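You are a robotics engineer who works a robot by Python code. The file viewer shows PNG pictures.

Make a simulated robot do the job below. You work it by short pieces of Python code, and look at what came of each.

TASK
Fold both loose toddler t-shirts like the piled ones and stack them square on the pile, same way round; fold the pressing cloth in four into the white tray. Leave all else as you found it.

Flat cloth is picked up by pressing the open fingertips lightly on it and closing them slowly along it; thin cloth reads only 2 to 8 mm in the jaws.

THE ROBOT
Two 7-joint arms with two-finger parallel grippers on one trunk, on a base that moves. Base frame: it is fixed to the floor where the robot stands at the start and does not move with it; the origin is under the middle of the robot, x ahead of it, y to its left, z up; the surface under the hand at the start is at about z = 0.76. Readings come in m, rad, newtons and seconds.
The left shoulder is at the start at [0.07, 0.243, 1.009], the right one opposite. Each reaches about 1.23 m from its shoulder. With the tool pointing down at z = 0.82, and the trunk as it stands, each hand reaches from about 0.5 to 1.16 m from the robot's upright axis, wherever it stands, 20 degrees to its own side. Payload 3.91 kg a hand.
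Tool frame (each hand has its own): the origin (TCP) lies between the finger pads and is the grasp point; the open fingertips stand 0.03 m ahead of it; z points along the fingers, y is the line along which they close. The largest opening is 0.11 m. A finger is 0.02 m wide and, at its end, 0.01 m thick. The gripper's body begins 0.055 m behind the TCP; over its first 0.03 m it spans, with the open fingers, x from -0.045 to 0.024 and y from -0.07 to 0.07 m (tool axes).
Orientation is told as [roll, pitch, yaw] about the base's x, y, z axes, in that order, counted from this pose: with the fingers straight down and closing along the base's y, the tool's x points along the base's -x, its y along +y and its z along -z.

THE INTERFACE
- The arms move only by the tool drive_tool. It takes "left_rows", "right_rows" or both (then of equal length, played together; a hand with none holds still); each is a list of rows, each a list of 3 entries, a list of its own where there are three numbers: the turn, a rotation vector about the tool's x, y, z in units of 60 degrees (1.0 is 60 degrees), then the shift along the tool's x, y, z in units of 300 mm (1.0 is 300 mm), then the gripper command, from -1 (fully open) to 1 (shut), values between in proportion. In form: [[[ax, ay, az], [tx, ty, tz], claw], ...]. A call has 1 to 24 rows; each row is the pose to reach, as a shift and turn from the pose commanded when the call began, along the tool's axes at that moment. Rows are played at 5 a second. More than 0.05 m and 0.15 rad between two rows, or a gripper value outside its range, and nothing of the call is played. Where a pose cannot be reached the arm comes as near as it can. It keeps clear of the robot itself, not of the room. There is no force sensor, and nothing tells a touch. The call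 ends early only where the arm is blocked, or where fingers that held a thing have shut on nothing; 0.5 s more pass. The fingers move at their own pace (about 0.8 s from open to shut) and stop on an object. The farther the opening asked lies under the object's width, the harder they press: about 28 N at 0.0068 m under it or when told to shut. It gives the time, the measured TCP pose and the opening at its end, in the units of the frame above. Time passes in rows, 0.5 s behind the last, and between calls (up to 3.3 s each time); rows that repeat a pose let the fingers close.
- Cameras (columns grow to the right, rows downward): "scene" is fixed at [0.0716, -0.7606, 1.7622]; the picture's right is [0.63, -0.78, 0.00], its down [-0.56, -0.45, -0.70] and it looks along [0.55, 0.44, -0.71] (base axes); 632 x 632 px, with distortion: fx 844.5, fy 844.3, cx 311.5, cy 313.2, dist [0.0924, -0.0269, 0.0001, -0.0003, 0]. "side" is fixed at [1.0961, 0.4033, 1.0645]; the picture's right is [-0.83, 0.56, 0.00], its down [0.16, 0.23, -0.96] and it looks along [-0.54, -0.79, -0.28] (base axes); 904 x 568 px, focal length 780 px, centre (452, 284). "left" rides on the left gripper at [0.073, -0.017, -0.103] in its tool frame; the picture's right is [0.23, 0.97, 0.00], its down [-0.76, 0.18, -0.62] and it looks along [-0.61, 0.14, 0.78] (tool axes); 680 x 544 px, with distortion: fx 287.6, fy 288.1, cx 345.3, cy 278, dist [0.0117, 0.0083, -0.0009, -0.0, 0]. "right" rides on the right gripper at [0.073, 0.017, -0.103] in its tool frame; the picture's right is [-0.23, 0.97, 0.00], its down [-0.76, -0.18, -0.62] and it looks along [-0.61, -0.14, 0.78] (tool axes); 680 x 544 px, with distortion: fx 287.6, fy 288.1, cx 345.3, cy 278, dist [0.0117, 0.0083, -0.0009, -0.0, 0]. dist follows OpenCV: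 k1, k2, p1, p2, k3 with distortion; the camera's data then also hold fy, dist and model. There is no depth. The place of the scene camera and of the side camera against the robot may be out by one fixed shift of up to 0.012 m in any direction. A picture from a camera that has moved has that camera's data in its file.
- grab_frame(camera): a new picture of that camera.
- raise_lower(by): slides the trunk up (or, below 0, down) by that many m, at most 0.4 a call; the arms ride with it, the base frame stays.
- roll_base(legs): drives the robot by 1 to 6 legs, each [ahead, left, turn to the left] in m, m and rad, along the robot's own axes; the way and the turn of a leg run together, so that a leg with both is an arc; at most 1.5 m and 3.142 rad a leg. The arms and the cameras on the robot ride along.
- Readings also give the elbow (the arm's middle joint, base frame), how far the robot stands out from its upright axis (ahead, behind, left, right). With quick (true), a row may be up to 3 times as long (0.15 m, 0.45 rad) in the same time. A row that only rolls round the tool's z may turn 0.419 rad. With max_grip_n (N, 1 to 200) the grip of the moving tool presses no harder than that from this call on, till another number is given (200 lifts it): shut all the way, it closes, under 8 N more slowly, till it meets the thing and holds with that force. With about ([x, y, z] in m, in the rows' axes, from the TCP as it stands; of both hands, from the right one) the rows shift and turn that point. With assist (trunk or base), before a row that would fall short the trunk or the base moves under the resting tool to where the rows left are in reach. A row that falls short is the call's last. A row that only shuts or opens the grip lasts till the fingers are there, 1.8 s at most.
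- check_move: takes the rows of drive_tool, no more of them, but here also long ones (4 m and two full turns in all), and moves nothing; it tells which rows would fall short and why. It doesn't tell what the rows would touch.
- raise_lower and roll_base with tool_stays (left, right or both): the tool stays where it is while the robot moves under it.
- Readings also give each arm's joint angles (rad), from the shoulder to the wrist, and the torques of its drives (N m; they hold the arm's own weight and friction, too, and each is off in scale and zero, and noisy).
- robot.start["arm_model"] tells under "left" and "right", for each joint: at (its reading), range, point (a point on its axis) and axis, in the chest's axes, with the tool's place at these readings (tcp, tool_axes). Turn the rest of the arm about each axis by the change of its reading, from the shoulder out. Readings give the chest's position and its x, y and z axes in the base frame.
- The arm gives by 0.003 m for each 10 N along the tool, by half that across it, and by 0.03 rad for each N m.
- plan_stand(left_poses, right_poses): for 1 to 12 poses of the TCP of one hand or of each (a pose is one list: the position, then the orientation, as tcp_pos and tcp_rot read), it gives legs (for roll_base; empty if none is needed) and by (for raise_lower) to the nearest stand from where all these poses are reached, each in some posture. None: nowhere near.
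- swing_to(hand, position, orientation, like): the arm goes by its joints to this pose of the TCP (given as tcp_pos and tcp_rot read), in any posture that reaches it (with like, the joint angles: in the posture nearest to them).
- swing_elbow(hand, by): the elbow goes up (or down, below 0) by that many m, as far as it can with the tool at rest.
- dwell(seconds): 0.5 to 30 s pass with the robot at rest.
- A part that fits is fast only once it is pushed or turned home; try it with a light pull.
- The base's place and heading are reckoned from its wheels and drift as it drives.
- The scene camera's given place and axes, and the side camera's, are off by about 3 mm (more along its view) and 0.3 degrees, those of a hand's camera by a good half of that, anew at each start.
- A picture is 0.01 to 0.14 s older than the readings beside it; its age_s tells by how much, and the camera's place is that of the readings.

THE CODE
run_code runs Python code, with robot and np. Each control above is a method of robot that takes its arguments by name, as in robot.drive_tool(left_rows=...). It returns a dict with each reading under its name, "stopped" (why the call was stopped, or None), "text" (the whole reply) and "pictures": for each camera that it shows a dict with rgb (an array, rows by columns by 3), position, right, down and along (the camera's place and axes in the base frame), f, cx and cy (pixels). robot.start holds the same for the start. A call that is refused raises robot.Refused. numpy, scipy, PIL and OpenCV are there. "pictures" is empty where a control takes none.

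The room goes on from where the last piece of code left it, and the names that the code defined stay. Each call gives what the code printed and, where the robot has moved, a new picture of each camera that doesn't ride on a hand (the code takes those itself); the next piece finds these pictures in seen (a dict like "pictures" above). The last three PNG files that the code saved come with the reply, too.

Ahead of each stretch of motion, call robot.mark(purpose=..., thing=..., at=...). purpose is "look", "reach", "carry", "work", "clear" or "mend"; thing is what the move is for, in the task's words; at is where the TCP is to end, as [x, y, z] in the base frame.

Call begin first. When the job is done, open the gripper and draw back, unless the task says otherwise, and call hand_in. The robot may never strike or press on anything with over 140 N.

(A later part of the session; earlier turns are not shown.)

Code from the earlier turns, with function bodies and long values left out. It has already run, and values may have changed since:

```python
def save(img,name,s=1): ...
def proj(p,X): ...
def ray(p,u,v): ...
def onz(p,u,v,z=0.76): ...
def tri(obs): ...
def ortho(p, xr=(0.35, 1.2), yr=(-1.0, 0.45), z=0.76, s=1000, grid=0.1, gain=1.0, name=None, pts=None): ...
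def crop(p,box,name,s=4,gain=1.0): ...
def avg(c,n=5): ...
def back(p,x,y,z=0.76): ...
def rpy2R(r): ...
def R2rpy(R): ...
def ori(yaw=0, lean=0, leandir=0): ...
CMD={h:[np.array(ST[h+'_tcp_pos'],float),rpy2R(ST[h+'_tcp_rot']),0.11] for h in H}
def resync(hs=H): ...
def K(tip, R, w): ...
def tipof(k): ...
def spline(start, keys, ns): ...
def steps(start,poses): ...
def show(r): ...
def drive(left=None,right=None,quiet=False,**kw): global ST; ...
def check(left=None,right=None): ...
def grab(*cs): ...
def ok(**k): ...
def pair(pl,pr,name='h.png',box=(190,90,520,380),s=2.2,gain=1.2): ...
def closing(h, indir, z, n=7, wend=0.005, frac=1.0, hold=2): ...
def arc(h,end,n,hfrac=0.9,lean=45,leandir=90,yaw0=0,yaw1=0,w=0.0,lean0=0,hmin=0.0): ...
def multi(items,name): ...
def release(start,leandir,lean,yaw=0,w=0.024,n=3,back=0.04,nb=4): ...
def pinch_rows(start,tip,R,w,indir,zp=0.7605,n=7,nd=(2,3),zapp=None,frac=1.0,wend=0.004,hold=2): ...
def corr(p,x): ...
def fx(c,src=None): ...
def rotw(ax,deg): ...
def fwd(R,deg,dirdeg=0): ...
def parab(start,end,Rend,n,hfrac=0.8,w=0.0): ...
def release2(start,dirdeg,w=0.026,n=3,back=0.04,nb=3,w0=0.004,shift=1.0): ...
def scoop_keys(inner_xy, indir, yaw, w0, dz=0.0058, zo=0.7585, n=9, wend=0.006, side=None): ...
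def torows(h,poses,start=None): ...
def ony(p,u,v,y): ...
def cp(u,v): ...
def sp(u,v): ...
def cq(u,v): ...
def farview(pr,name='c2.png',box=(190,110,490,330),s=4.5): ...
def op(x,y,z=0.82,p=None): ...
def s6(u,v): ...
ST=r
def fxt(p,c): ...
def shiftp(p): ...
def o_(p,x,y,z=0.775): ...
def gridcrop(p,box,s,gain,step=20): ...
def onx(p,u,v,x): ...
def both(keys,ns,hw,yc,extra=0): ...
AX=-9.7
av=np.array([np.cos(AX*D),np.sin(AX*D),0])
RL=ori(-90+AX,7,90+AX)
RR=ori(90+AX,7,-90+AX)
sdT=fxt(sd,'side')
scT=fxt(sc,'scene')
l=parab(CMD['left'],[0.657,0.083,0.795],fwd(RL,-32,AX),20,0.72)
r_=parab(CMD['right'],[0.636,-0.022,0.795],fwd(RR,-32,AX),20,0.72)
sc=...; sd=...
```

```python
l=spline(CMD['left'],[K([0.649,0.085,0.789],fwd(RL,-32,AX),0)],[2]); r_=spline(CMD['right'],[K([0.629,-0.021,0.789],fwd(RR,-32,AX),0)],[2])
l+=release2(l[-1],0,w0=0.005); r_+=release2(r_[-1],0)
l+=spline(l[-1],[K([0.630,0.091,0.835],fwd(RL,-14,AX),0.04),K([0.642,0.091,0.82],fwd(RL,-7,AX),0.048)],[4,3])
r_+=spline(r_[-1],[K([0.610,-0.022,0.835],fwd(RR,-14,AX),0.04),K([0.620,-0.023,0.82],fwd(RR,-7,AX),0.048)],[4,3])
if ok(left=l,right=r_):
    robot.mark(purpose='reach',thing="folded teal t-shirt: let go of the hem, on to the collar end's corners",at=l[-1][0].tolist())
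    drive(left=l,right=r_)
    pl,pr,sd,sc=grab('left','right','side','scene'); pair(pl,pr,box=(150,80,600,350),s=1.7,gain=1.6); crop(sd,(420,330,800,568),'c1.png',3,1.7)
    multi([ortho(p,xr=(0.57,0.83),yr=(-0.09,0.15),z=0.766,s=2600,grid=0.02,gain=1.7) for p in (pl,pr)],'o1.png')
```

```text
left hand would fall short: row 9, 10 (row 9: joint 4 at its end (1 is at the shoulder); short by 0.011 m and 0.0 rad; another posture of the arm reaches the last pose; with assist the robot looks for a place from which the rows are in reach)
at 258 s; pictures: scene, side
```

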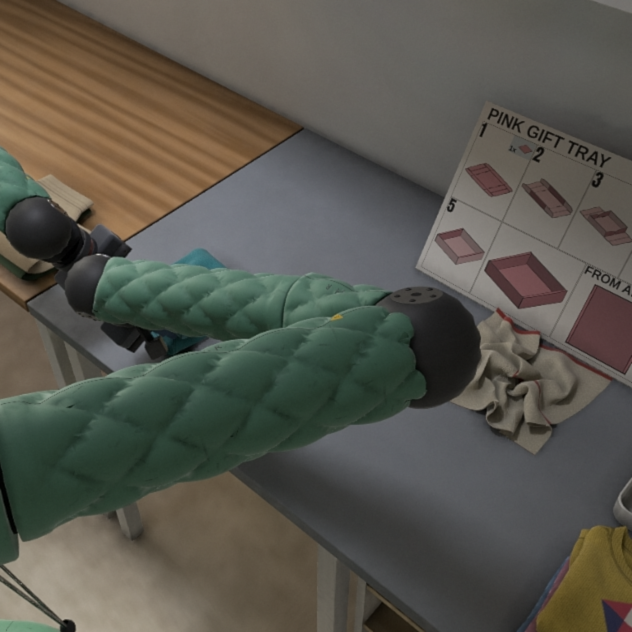

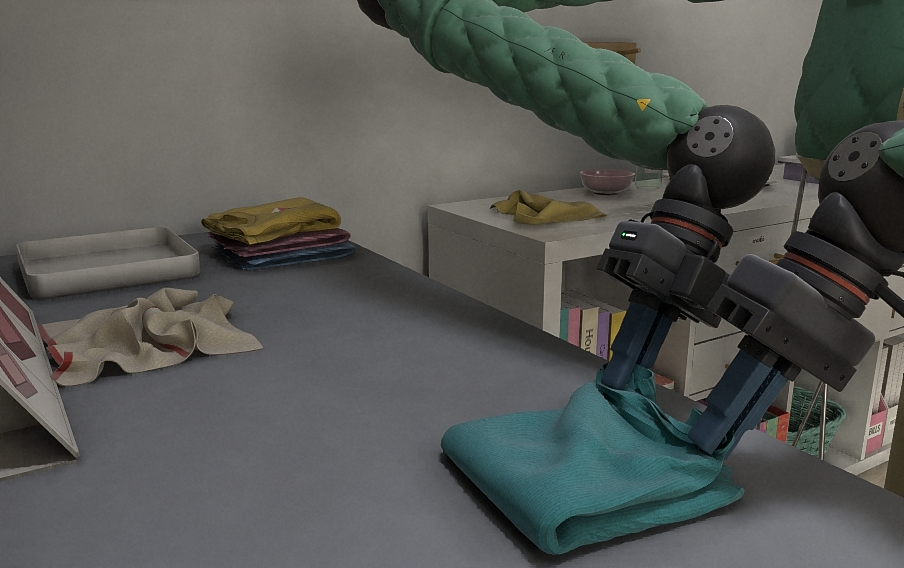

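```python
pl,pr,ps,pd=grab('left','right','scene','side')
pair(pl,pr,'h.png',box=(0,0,680,544),s=1.2)
save(ps['rgb'],'sc.png',1.5); save(pd['rgb'],'sd.png',1.3)
print(ST['text'])
```

```text
time_s: 257.3
left_tcp_pos: [0.6424, 0.0916, 0.8198]
left_tcp_rot: [0.564, -0.106, -1.805]
left_opening: 0.0054
left_joint angles: [1.295, 1.18, -1.902, 2.475, 0.428, -1.197, 0.101]
left_joint torques: [26.03, 6.03, 10.2, 10.23, -0.78, 0.16, 0.16]
left_elbow: [0.56, 0.609, 1.133]
right_tcp_pos: [0.6195, -0.0222, 0.8196]
right_tcp_rot: [-0.558, -0.103, 1.463]
right_opening: 0.004
right_joint angles: [1.504, 0.23, -2.012, 2.175, 0.654, -1.344, 0.454]
right_joint torques: [46.52, -0.11, 13.91, 4.34, -0.32, -0.12, -0.16]
right_elbow: [0.544, -0.497, 1.158]
left joints allow a turn about the tool's z of: [3.316, -3.142]
right joints allow a turn about the tool's z of: [4.014, -2.443]
trunk travel left (down, up): [-0.654, 0.286]
robot x, y, heading: [0.065, -0.0034, -0.292]
stands out: [0.7, 0.27, 0.81, 0.42]
chest position: [0.0753, -0.0019, 1.2085]
chest axes: [[0.9566, -0.2913, -0.008], [0.2912, 0.9566, -0.0034], [0.0086, 0.0009, 1.0]]
at 258 s; pictures: h.png, sc.png, sd.png
```

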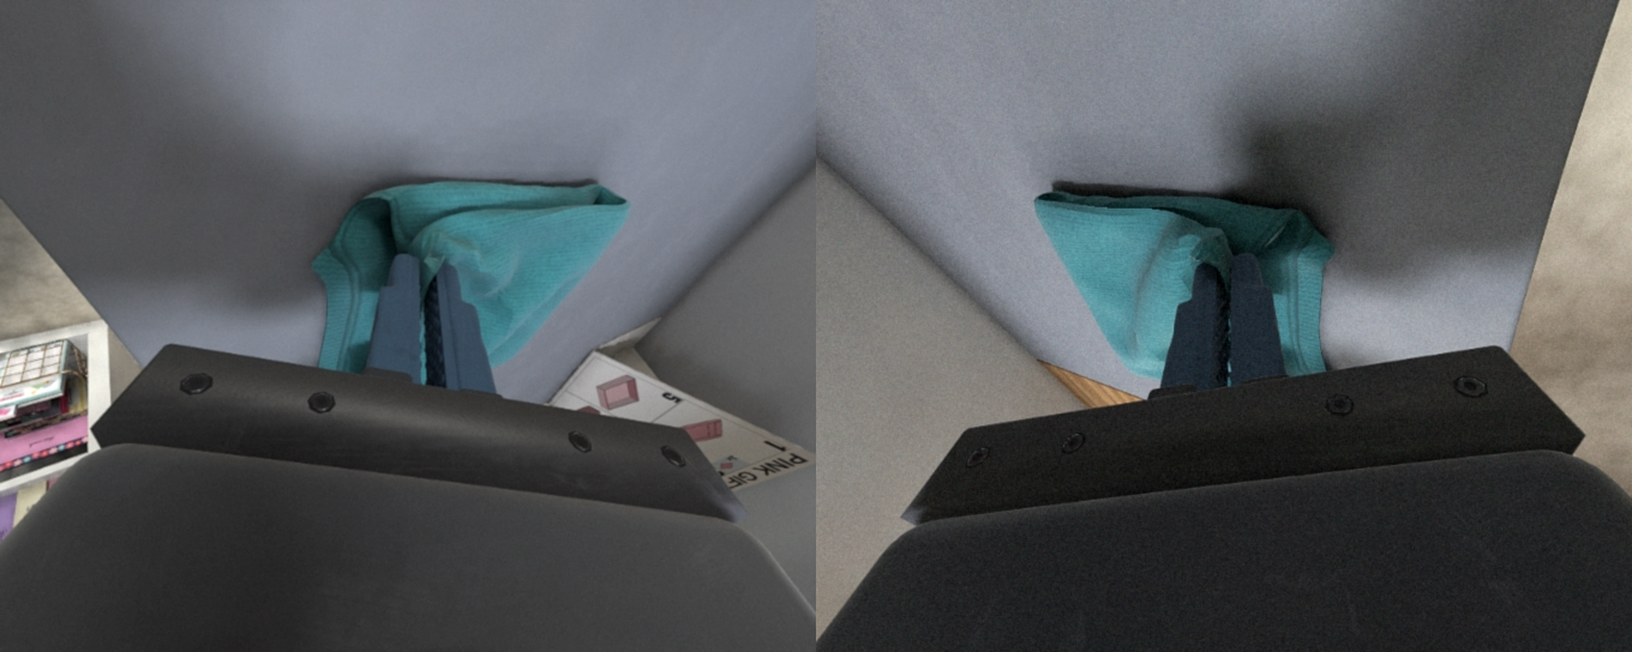

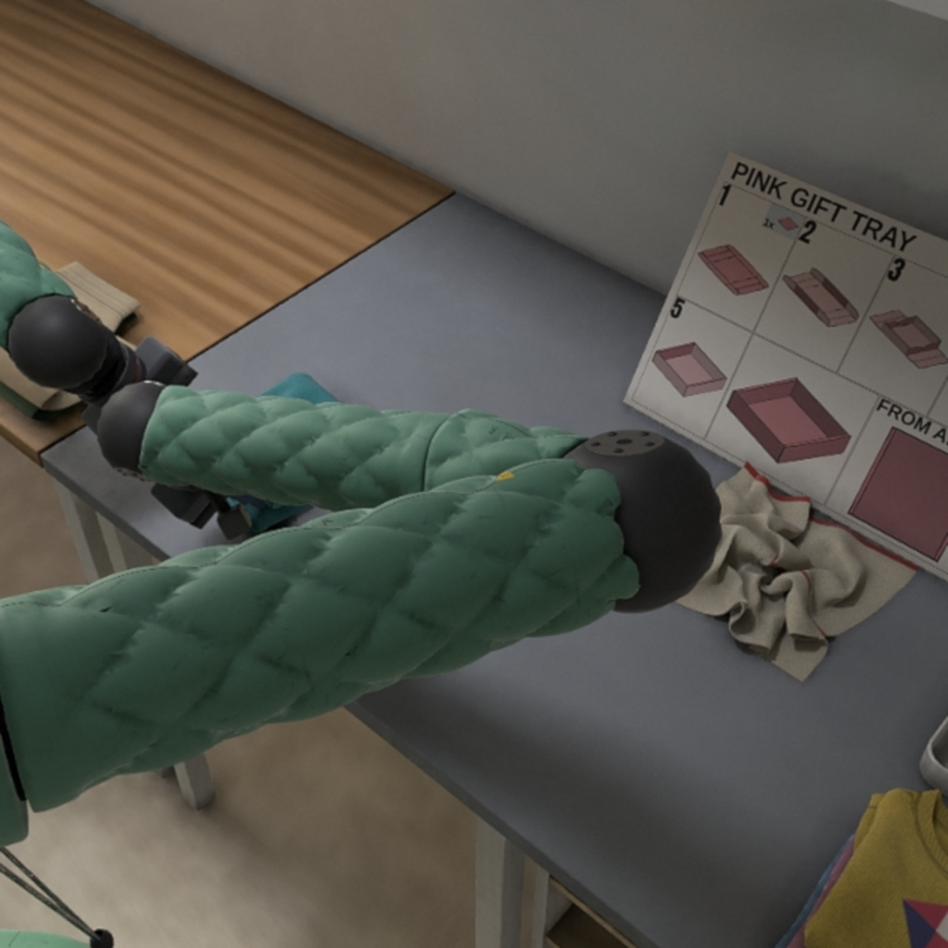

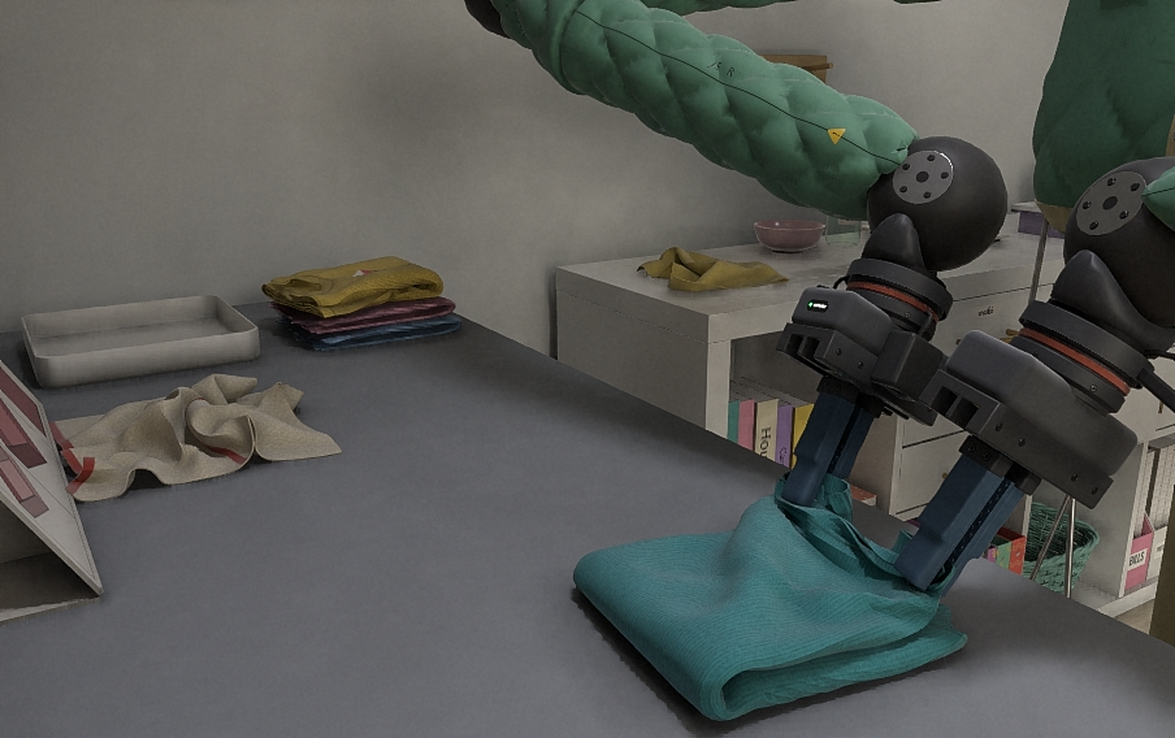

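```python
def hemrel(h,Rb,t1,thov):
    a=spline(CMD[h],[K(t1,fwd(Rb,-30,AX),0)],[2])
    b=release2(a[-1],0,w=0.026,n=3,back=0.0,nb=1)[:-1]
    t=tipof(b[-1]); R=b[-1][1]
    c=spline(b[-1],[K(t-R[:,2]*0.032,fwd(Rb,-19,AX),0.026),K(thov,fwd(Rb,-7,AX),0.048)],[3,3])
    return a+b+c
L=hemrel('left',RL,[0.649,0.085,0.789],[0.628,0.091,0.83]); Rr=hemrel('right',RR,[0.629,-0.021,0.789],[0.606,-0.023,0.83])
print(len(L),steps(CMD['left'],L),steps(CMD['right'],Rr))
for k in L: print(tipof(k).round(3),round(k[2],3))
if ok(left=L,right=Rr):
    robot.mark(purpose='clear',thing='teal t-shirt hem',at=[float(v) for v in L[-1][0]])
    drive(left=L,right=Rr)
    pl,pr,ps,pd=grab('left','right','scene','side')
    pair(pl,pr,'h.png',box=(120,60,560,400),s=1.9)
    crop(pd,(400,300,820,568),'sd.png',3,1.3)
```

```text
12 (np.float64(0.01332090533966973), 0.06981317007977325) (np.float64(0.013225395045054366), 0.06981317007977324)
[0.653 0.084 0.792] 0.0
[0.649 0.085 0.789] 0.0
[0.652 0.084 0.791] 0.011
[0.655 0.084 0.793] 0.019
[0.658 0.083 0.794] 0.026
[0.658 0.083 0.794] 0.026
[0.653 0.086 0.806] 0.026
[0.648 0.089 0.816] 0.026
[0.643 0.09  0.822] 0.026
[0.638 0.09  0.826] 0.033
[0.633 0.091 0.829] 0.041
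[0.628 0.091 0.83 ] 0.048
every row is in reach
t 260.9 stopped: None
left tip [0.6284 0.093  0.829 ] err mm [ 0.5  2.1 -1. ] rot err [-0.002  0.004  0.003] open 0.0475 elbow [0.566, 0.609, 1.171]
    q [1.457, 1.19, -1.855, 2.429, 1.129, -1.213, -0.134] tau [28.05, 2.52, 10.67, 7.18, -0.45, 0.22, 0.22]
right tip [ 0.6059 -0.022   0.8295] err mm [-0.1  1.1 -0.5] rot err [-0.002 -0.001 -0.001] open 0.0479 elbow [0.531, -0.525, 1.186]
    q [1.552, 0.29, -1.885, 2.133, 1.222, -1.218, 0.213] tau [46.84, 0.18, 15.12, 2.44, 0.06, 0.02, -0.06]
at 261 s; pictures: scene, side, h.png, sd.png
```

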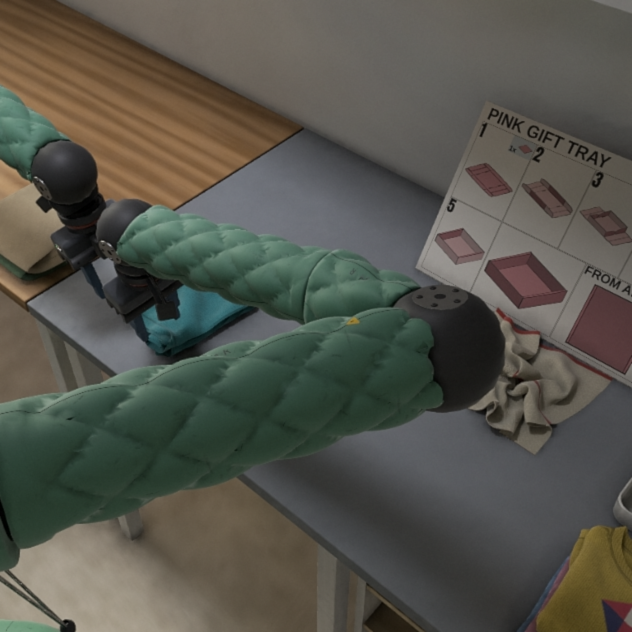

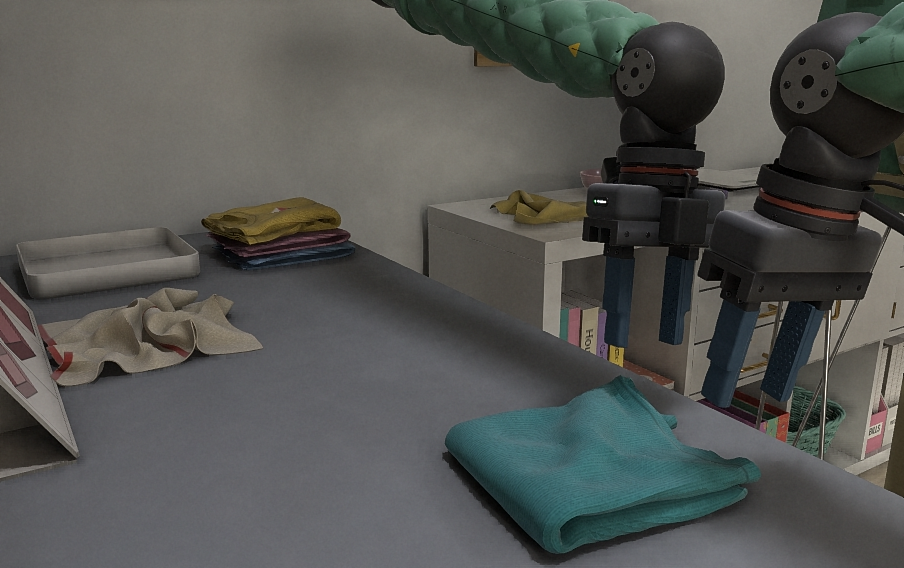

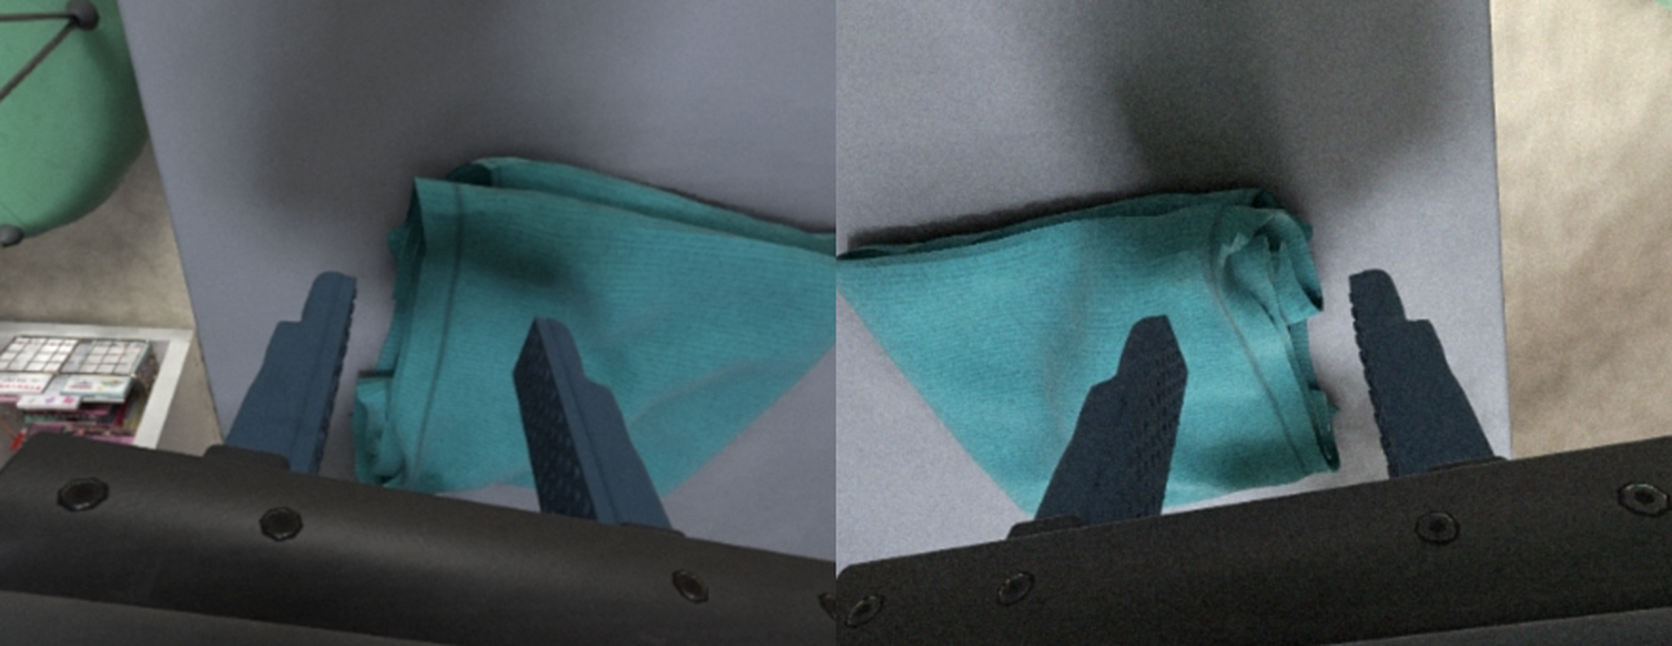

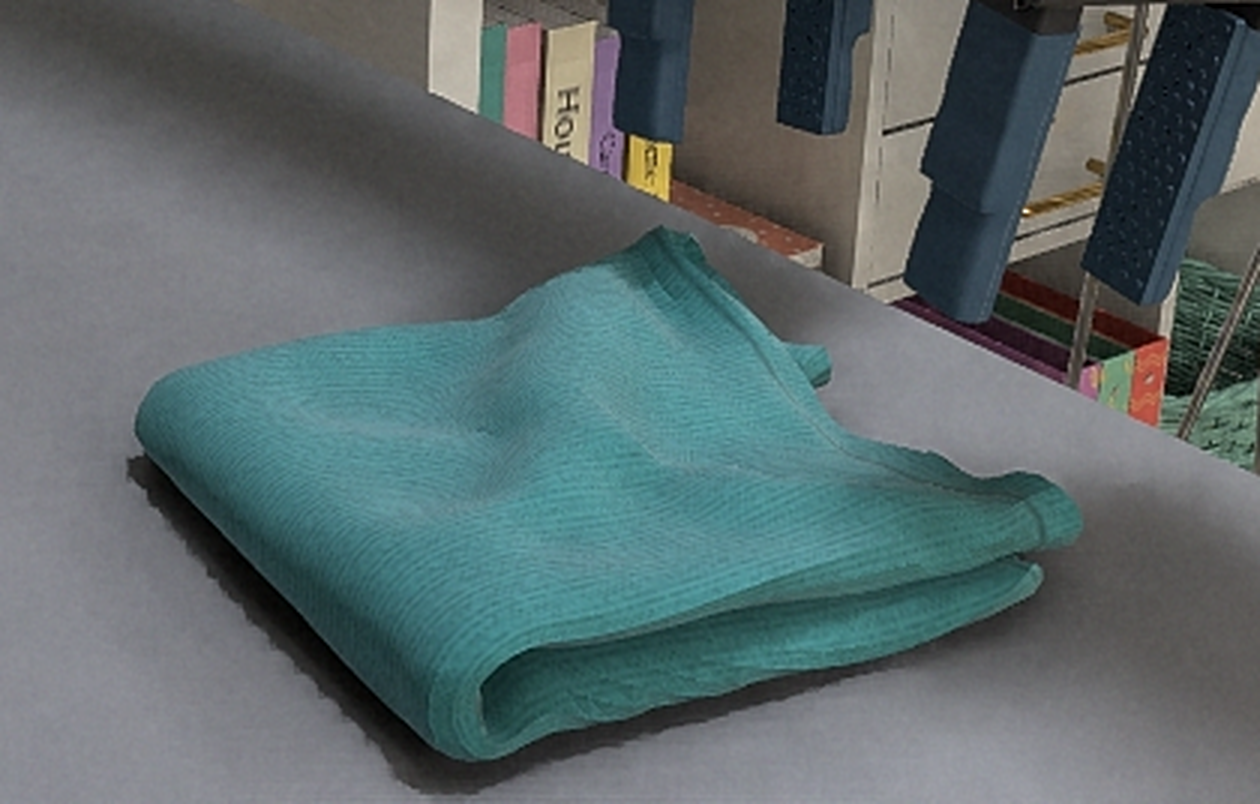

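```python
pl=avg('left',4); pr=avg('right',4); pd=fxt(avg('side',4),'side'); ps=fxt(avg('scene',4),'scene')
multi([gridcrop(pl,(280,120,440,340),5,1.4),gridcrop(pr,(270,130,430,350),5,1.7)],'a.png')
multi([ortho(p,(0.56,0.84),(-0.09,0.17),0.78,2400,0.02,g) for p,g in((pl,1.3),(pr,1.6),(pd,1.3))],'b.png')
```

```text
at 261 s; pictures: a.png, b.png
```

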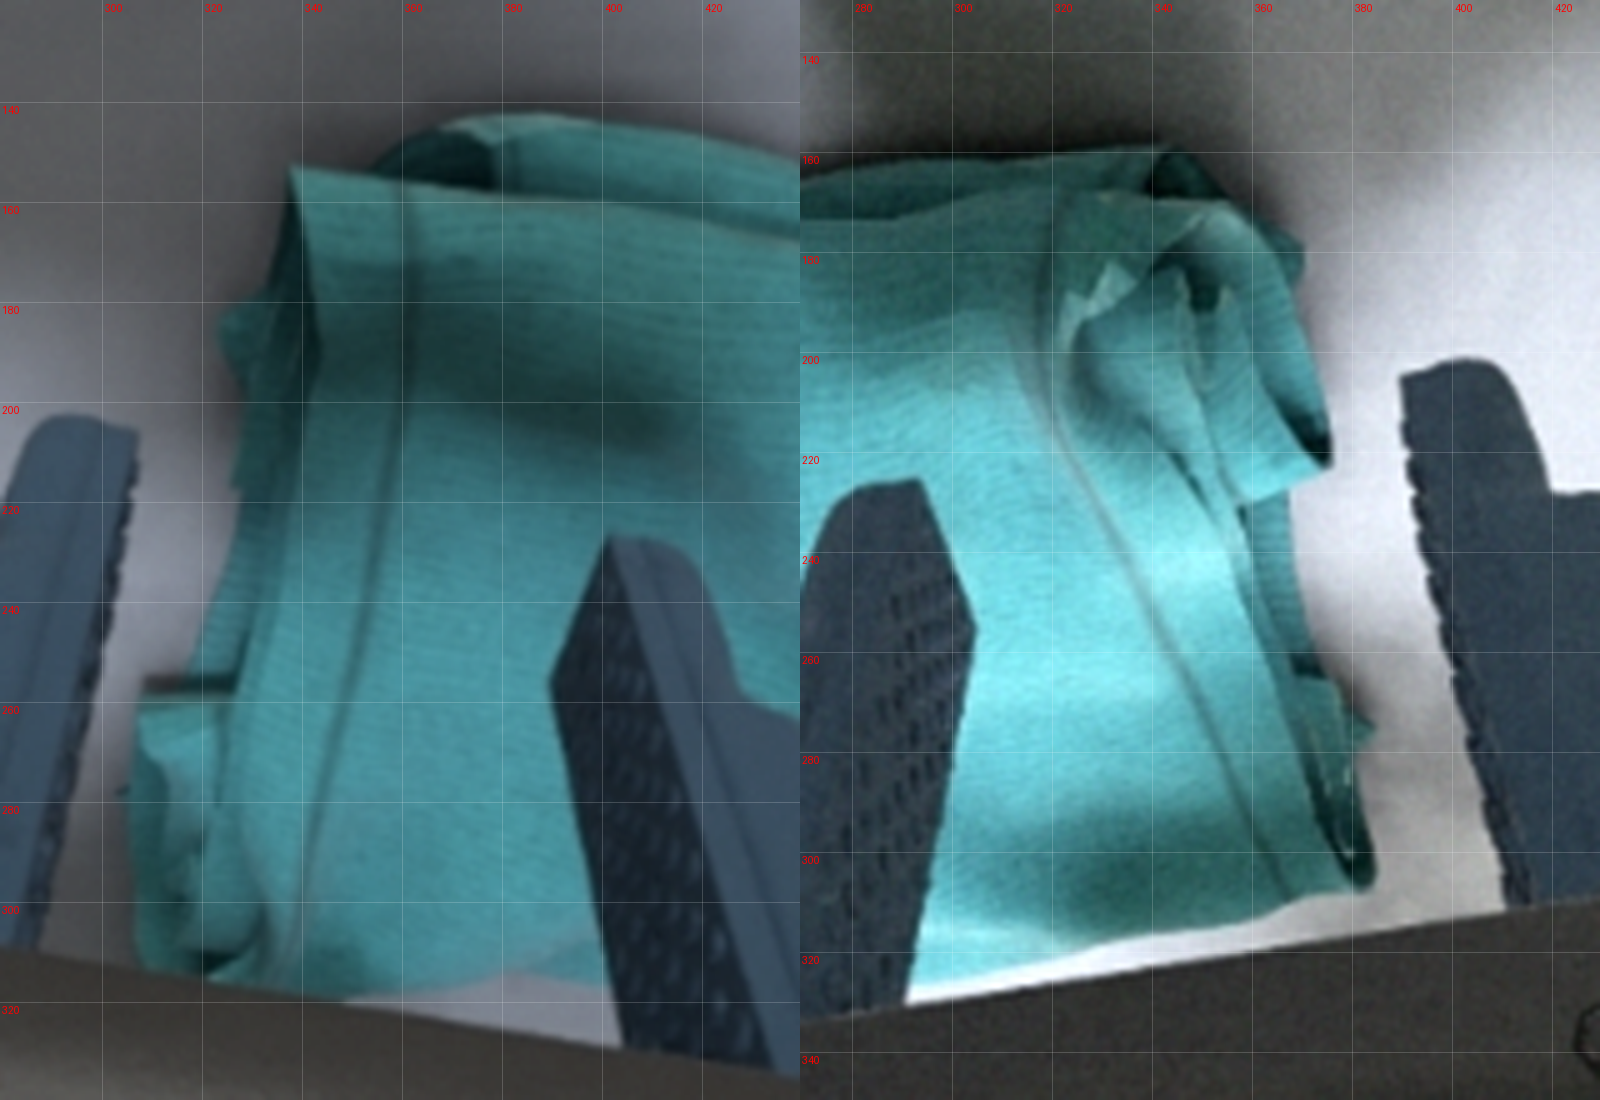

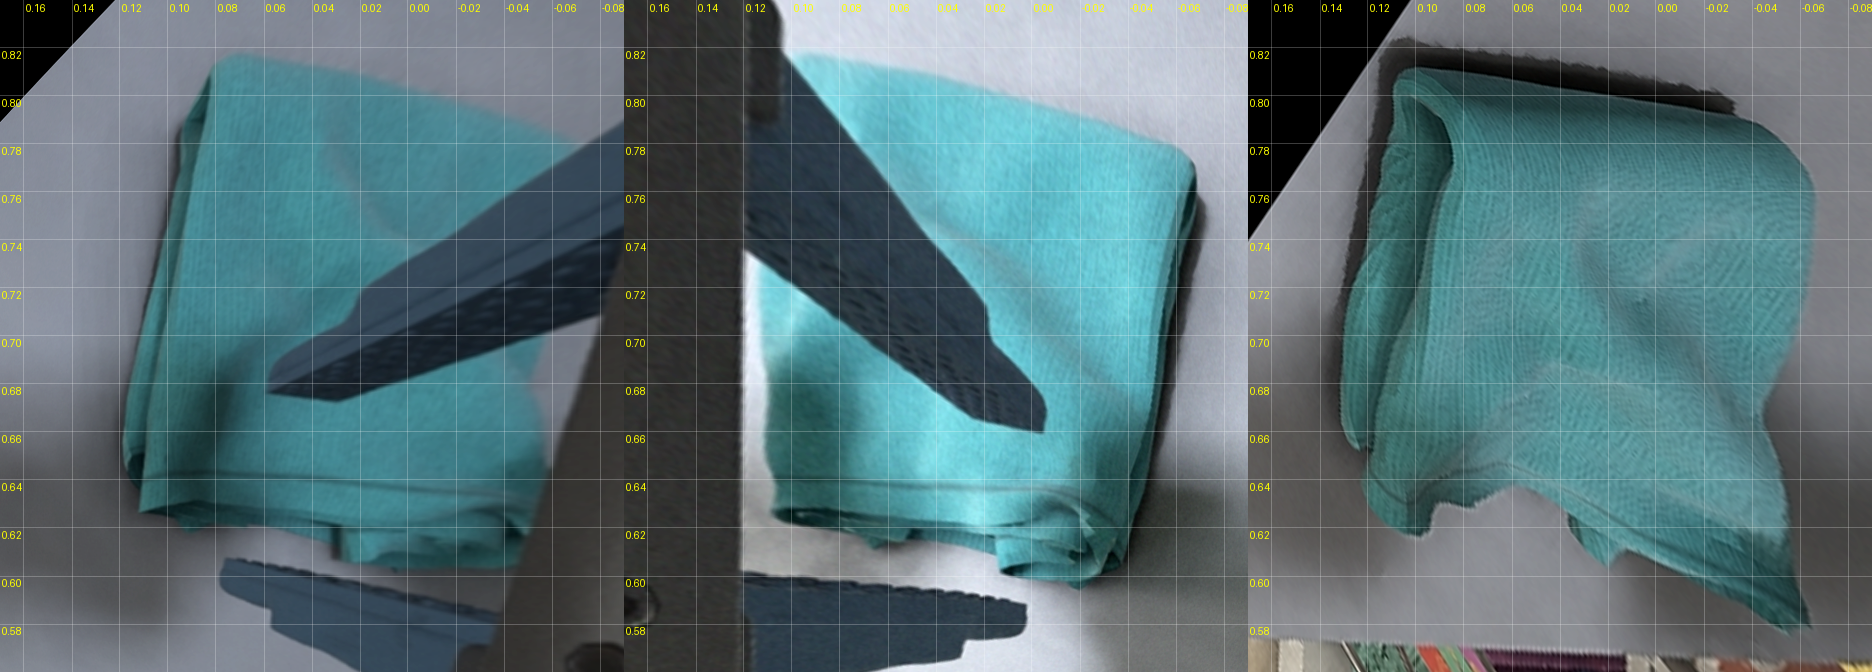

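```python
aL,bL,rL=scoop_keys([0.658,0.085],av[:2],-90+AX,0.048,dz=0.007,zo=0.7585,side=(7,90+AX))
aR,bR,rR=scoop_keys([0.636,-0.027],av[:2],90+AX,0.048,dz=0.008,zo=0.7585,side=(7,-90+AX))
def pre(h,a,b,rows):
    a2=K(tipof(b)+[0,0,0.04],b[1],b[2])
    return spline(CMD[h],[a2,a,b],[2,2,2])+rows
L=pre('left',aL,bL,rL); Rr=pre('right',aR,bR,rR)
print(len(L),steps(CMD['left'],L),steps(CMD['right'],Rr))
for k,q in zip(L,Rr): print(tipof(k).round(4),round(k[2],3),tipof(q).round(4))
if ok(left=L,right=Rr):
    robot.mark(purpose='reach',thing='folded teal t-shirt (both corners of its open end)',at=[float(v) for v in L[-1][0]])
    drive(left=L,right=Rr)
    pl,pr,ps,pd=grab('left','right','scene','side')
    pair(pl,pr,'h.png',box=(160,80,520,380),s=2.3,gain=1.4)
    crop(pd,(400,300,820,568),'sd.png',3,1.3)
```

```text
18 (np.float64(0.015361873638344292), 0.06370935602685629) (np.float64(0.015324032714690072), 0.054588943977568666)
[0.6325 0.0896 0.8164] 0.048 [ 0.6105 -0.023   0.8167]
[0.6345 0.089  0.8026] 0.048 [ 0.6126 -0.023   0.8032]
[0.6345 0.089  0.7872] 0.048 [ 0.6126 -0.023   0.7879]
[0.6345 0.089  0.7746] 0.048 [ 0.6126 -0.023   0.7752]
[0.6345 0.089  0.767 ] 0.048 [ 0.6126 -0.023   0.7676]
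[0.6345 0.089  0.7626] 0.048 [ 0.6126 -0.023   0.7632]
[0.6372 0.0886 0.7627] 0.048 [ 0.6152 -0.0234  0.7633]
[0.6398 0.0881 0.7627] 0.043 [ 0.6179 -0.0239  0.7633]
[0.6424 0.0877 0.7628] 0.037 [ 0.6205 -0.0244  0.7635]
[0.6451 0.0872 0.763 ] 0.032 [ 0.6232 -0.0248  0.7636]
[0.6478 0.0868 0.7631] 0.027 [ 0.6258 -0.0253  0.7638]
[0.6504 0.0863 0.7633] 0.021 [ 0.6285 -0.0257  0.764 ]
[0.653  0.0858 0.7636] 0.016 [ 0.631  -0.0262  0.7636]
[0.6552 0.0855 0.7628] 0.011 [ 0.6332 -0.0265  0.7628]
[0.6552 0.0855 0.7628] 0.005 [ 0.6332 -0.0265  0.7628]
[0.6552 0.0855 0.7628] 0.0 [ 0.6332 -0.0265  0.7628]
[0.6552 0.0855 0.7628] 0.0 [ 0.6332 -0.0265  0.7628]
[0.6552 0.0855 0.7628] 0.0 [ 0.6332 -0.0265  0.7628]
every row is in reach
t 269.3 stopped: None
left tip [0.6548 0.0871 0.7659] err mm [-0.4  1.7  3.1] rot err [ 0.    -0.001 -0.001] open 0.0065 elbow [0.571, 0.599, 1.137]
    q [1.323, 1.157, -1.901, 2.389, 0.719, -1.134, -0.016] tau [22.69, 5.56, 6.99, 5.73, -0.31, 0.17, 0.25]
right tip [ 0.6321 -0.0253  0.7662] err mm [-1.2  1.2  3.4] rot err [ 0.003 -0.002 -0.   ] open 0.0085 elbow [0.534, -0.512, 1.145]
    q [1.477, 0.262, -1.983, 2.103, 0.871, -1.218, 0.323] tau [42.04, 0.43, 9.96, 1.86, 0.4, -0.13, -0.1]
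at 269 s; pictures: scene, side, h.png, sd.png
```

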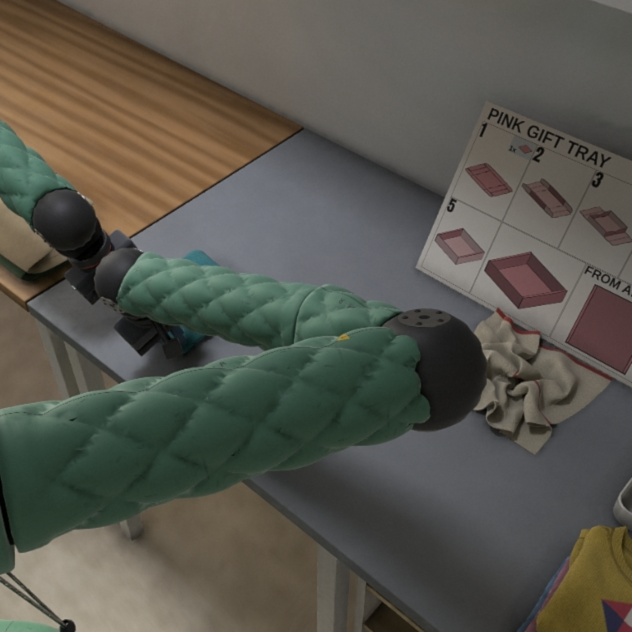

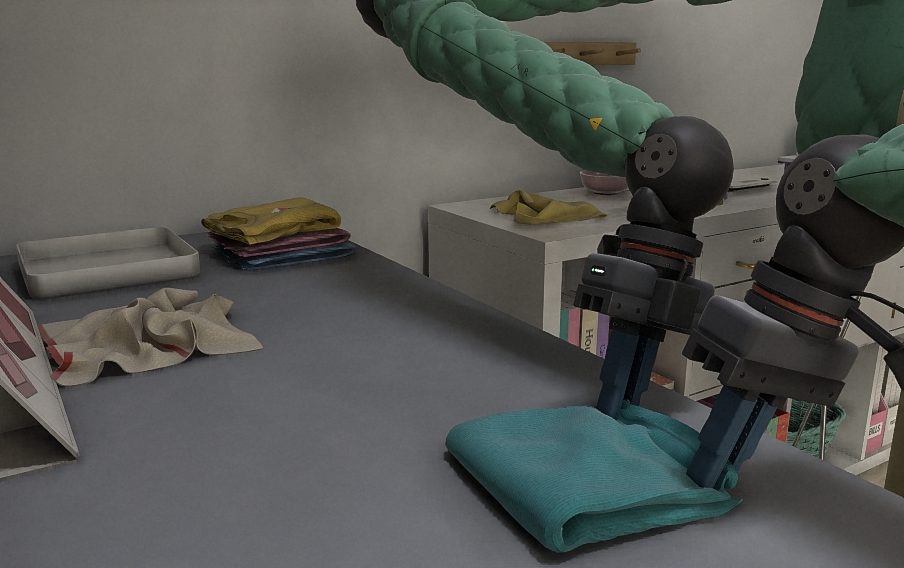

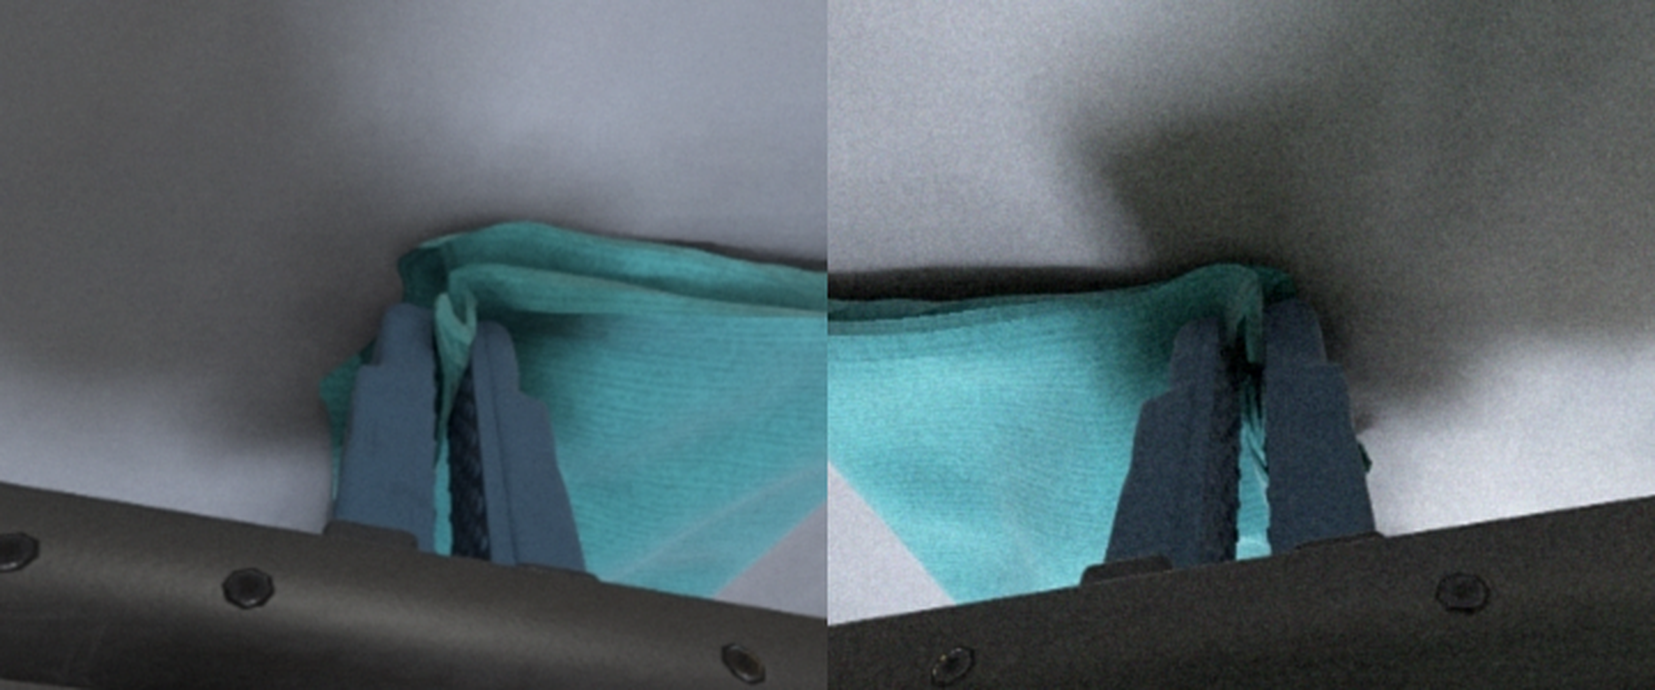

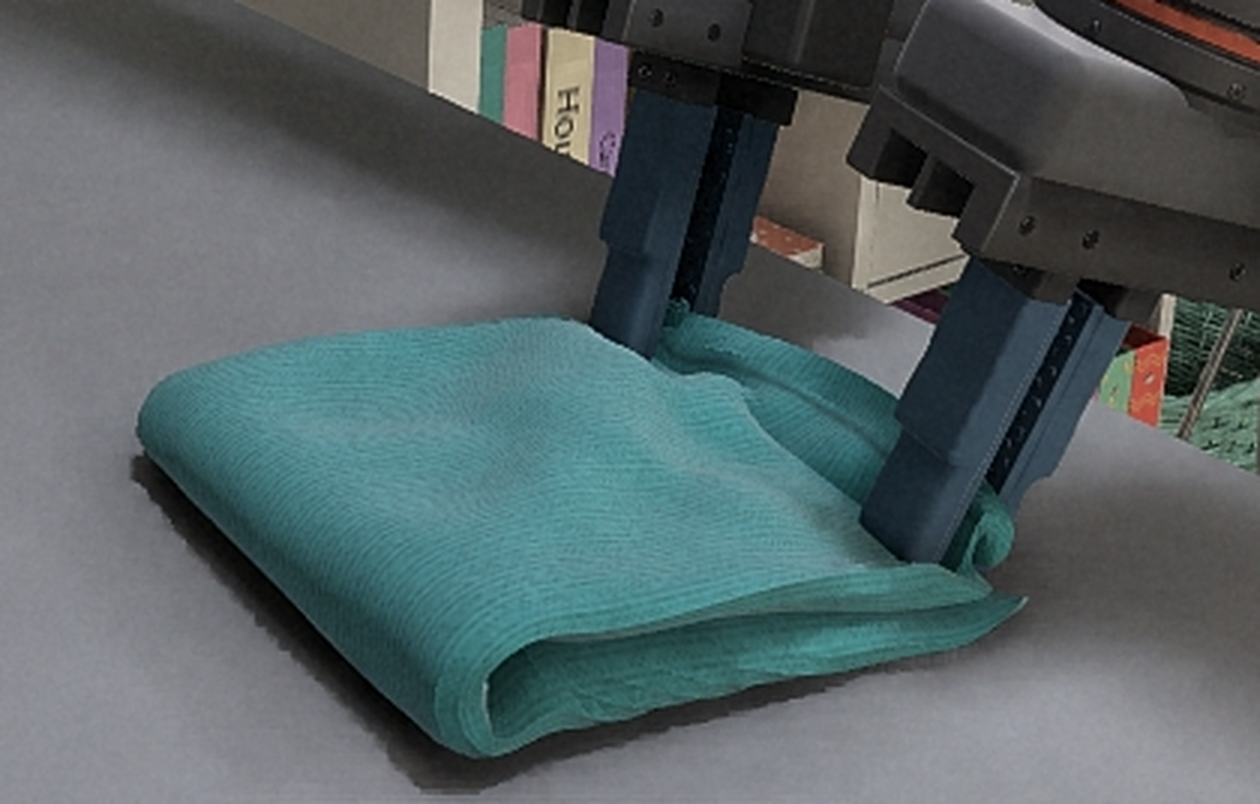

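```python
pl=avg('left',5); pr=avg('right',5); pd=fxt(avg('side',4),'side'); ps=fxt(avg('scene',4),'scene')
multi([gridcrop(pl,(280,150,420,340),6,1.9),gridcrop(pr,(290,150,430,340),6,2.2)],'a.png')
multi([gridcrop(pd,(660,420,780,540),7,1.6),gridcrop(ps,(110,290,230,410),7,2.0)],'b.png')
```

```text
at 269 s; pictures: a.png, b.png
```

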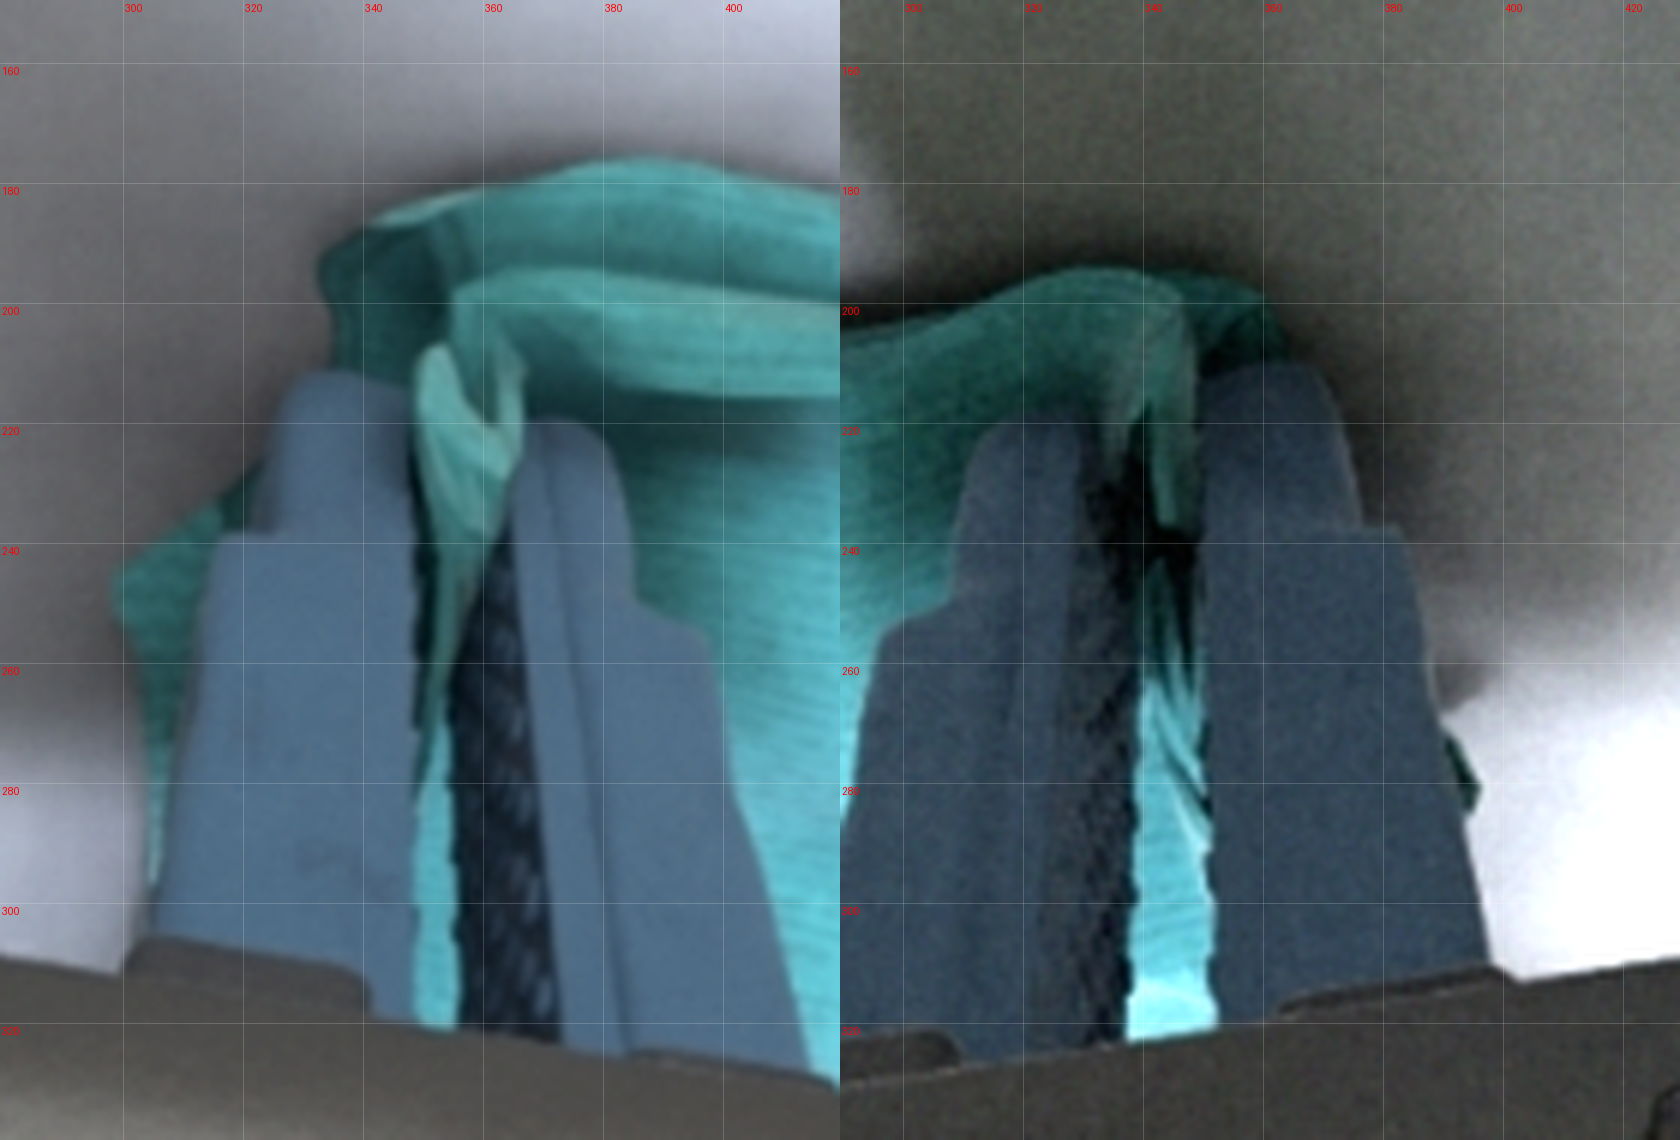

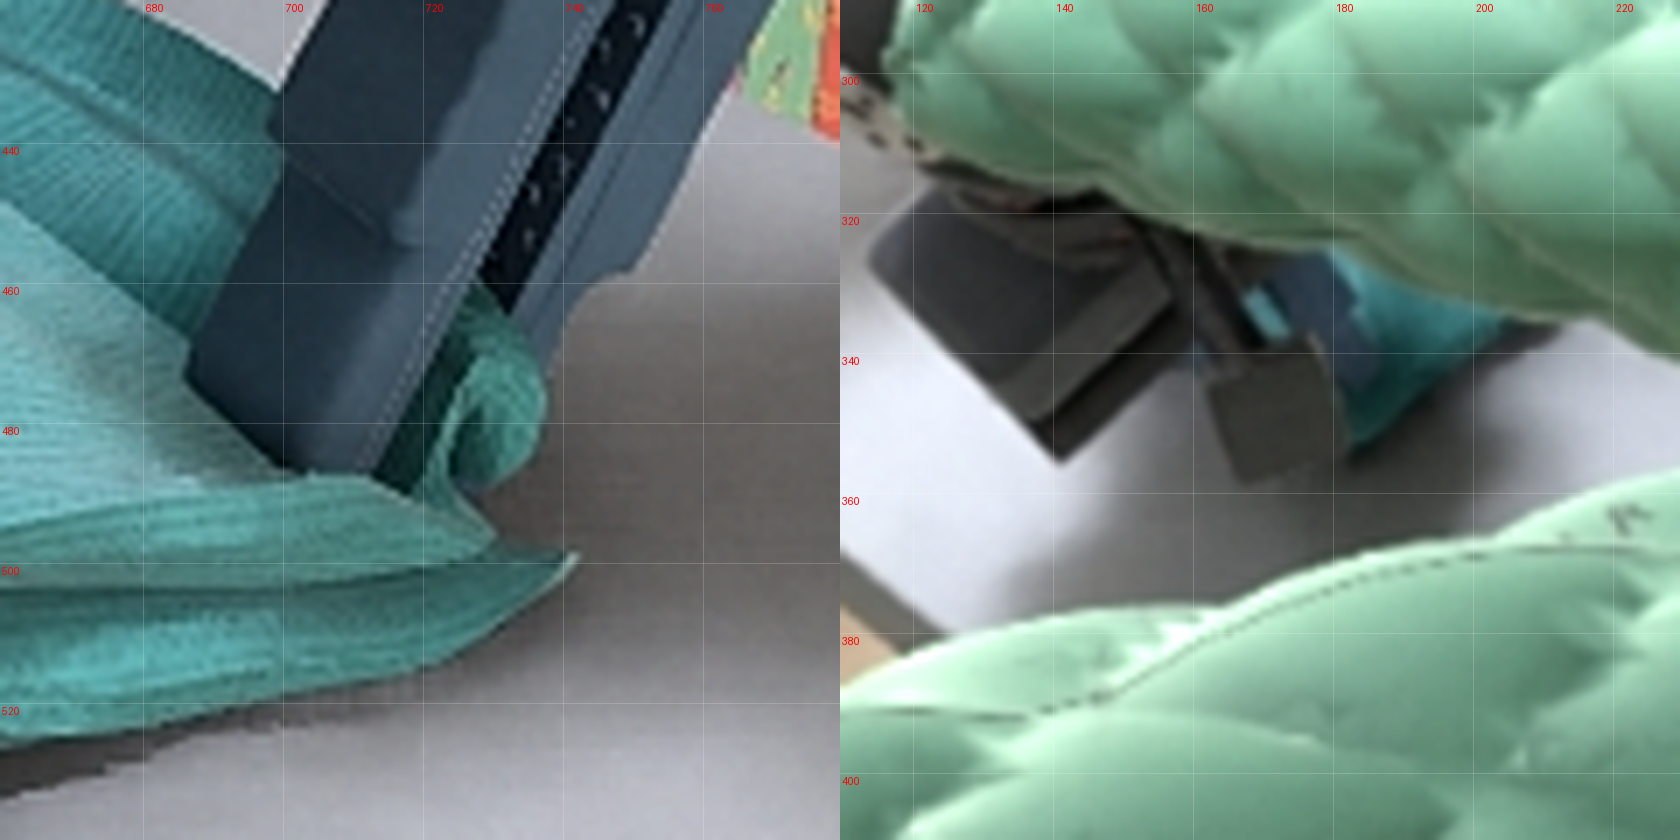

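```python
for uv,z in (((298,245),0.764),((323,226),0.764),((333,193),0.768),((341,186),0.772),((303,280),0.764)): print(uv,onz(pl,*uv,z).round(4))
print(tri([(pl,298,245),(pr,396,281)]))
for sl in (0,2,3,4):
    aL,bL,rL=scoop_keys([0.660,0.085],av[:2],-90+AX,0.042,dz=0.008,zo=0.757,side=(sl,90+AX))
    print(sl); check(left=[aL,bL,rL[-1]])
```

```text
(298, 245) [0.6296 0.0805 0.764 ]
(323, 226) [0.643  0.0907 0.764 ]
(333, 193) [0.6465 0.1118 0.768 ]
(341, 186) [0.6487 0.1173 0.772 ]
(303, 280) [0.6309 0.052  0.764 ]
(array([0.63325854, 0.05216006, 0.73263476]), [0.0008016178597307093, 0.0008016178597306316])
0
every row is in reach
2
every row is in reach
3
every row is in reach
4
every row is in reach
at 269 s; pictures: scene, side
```

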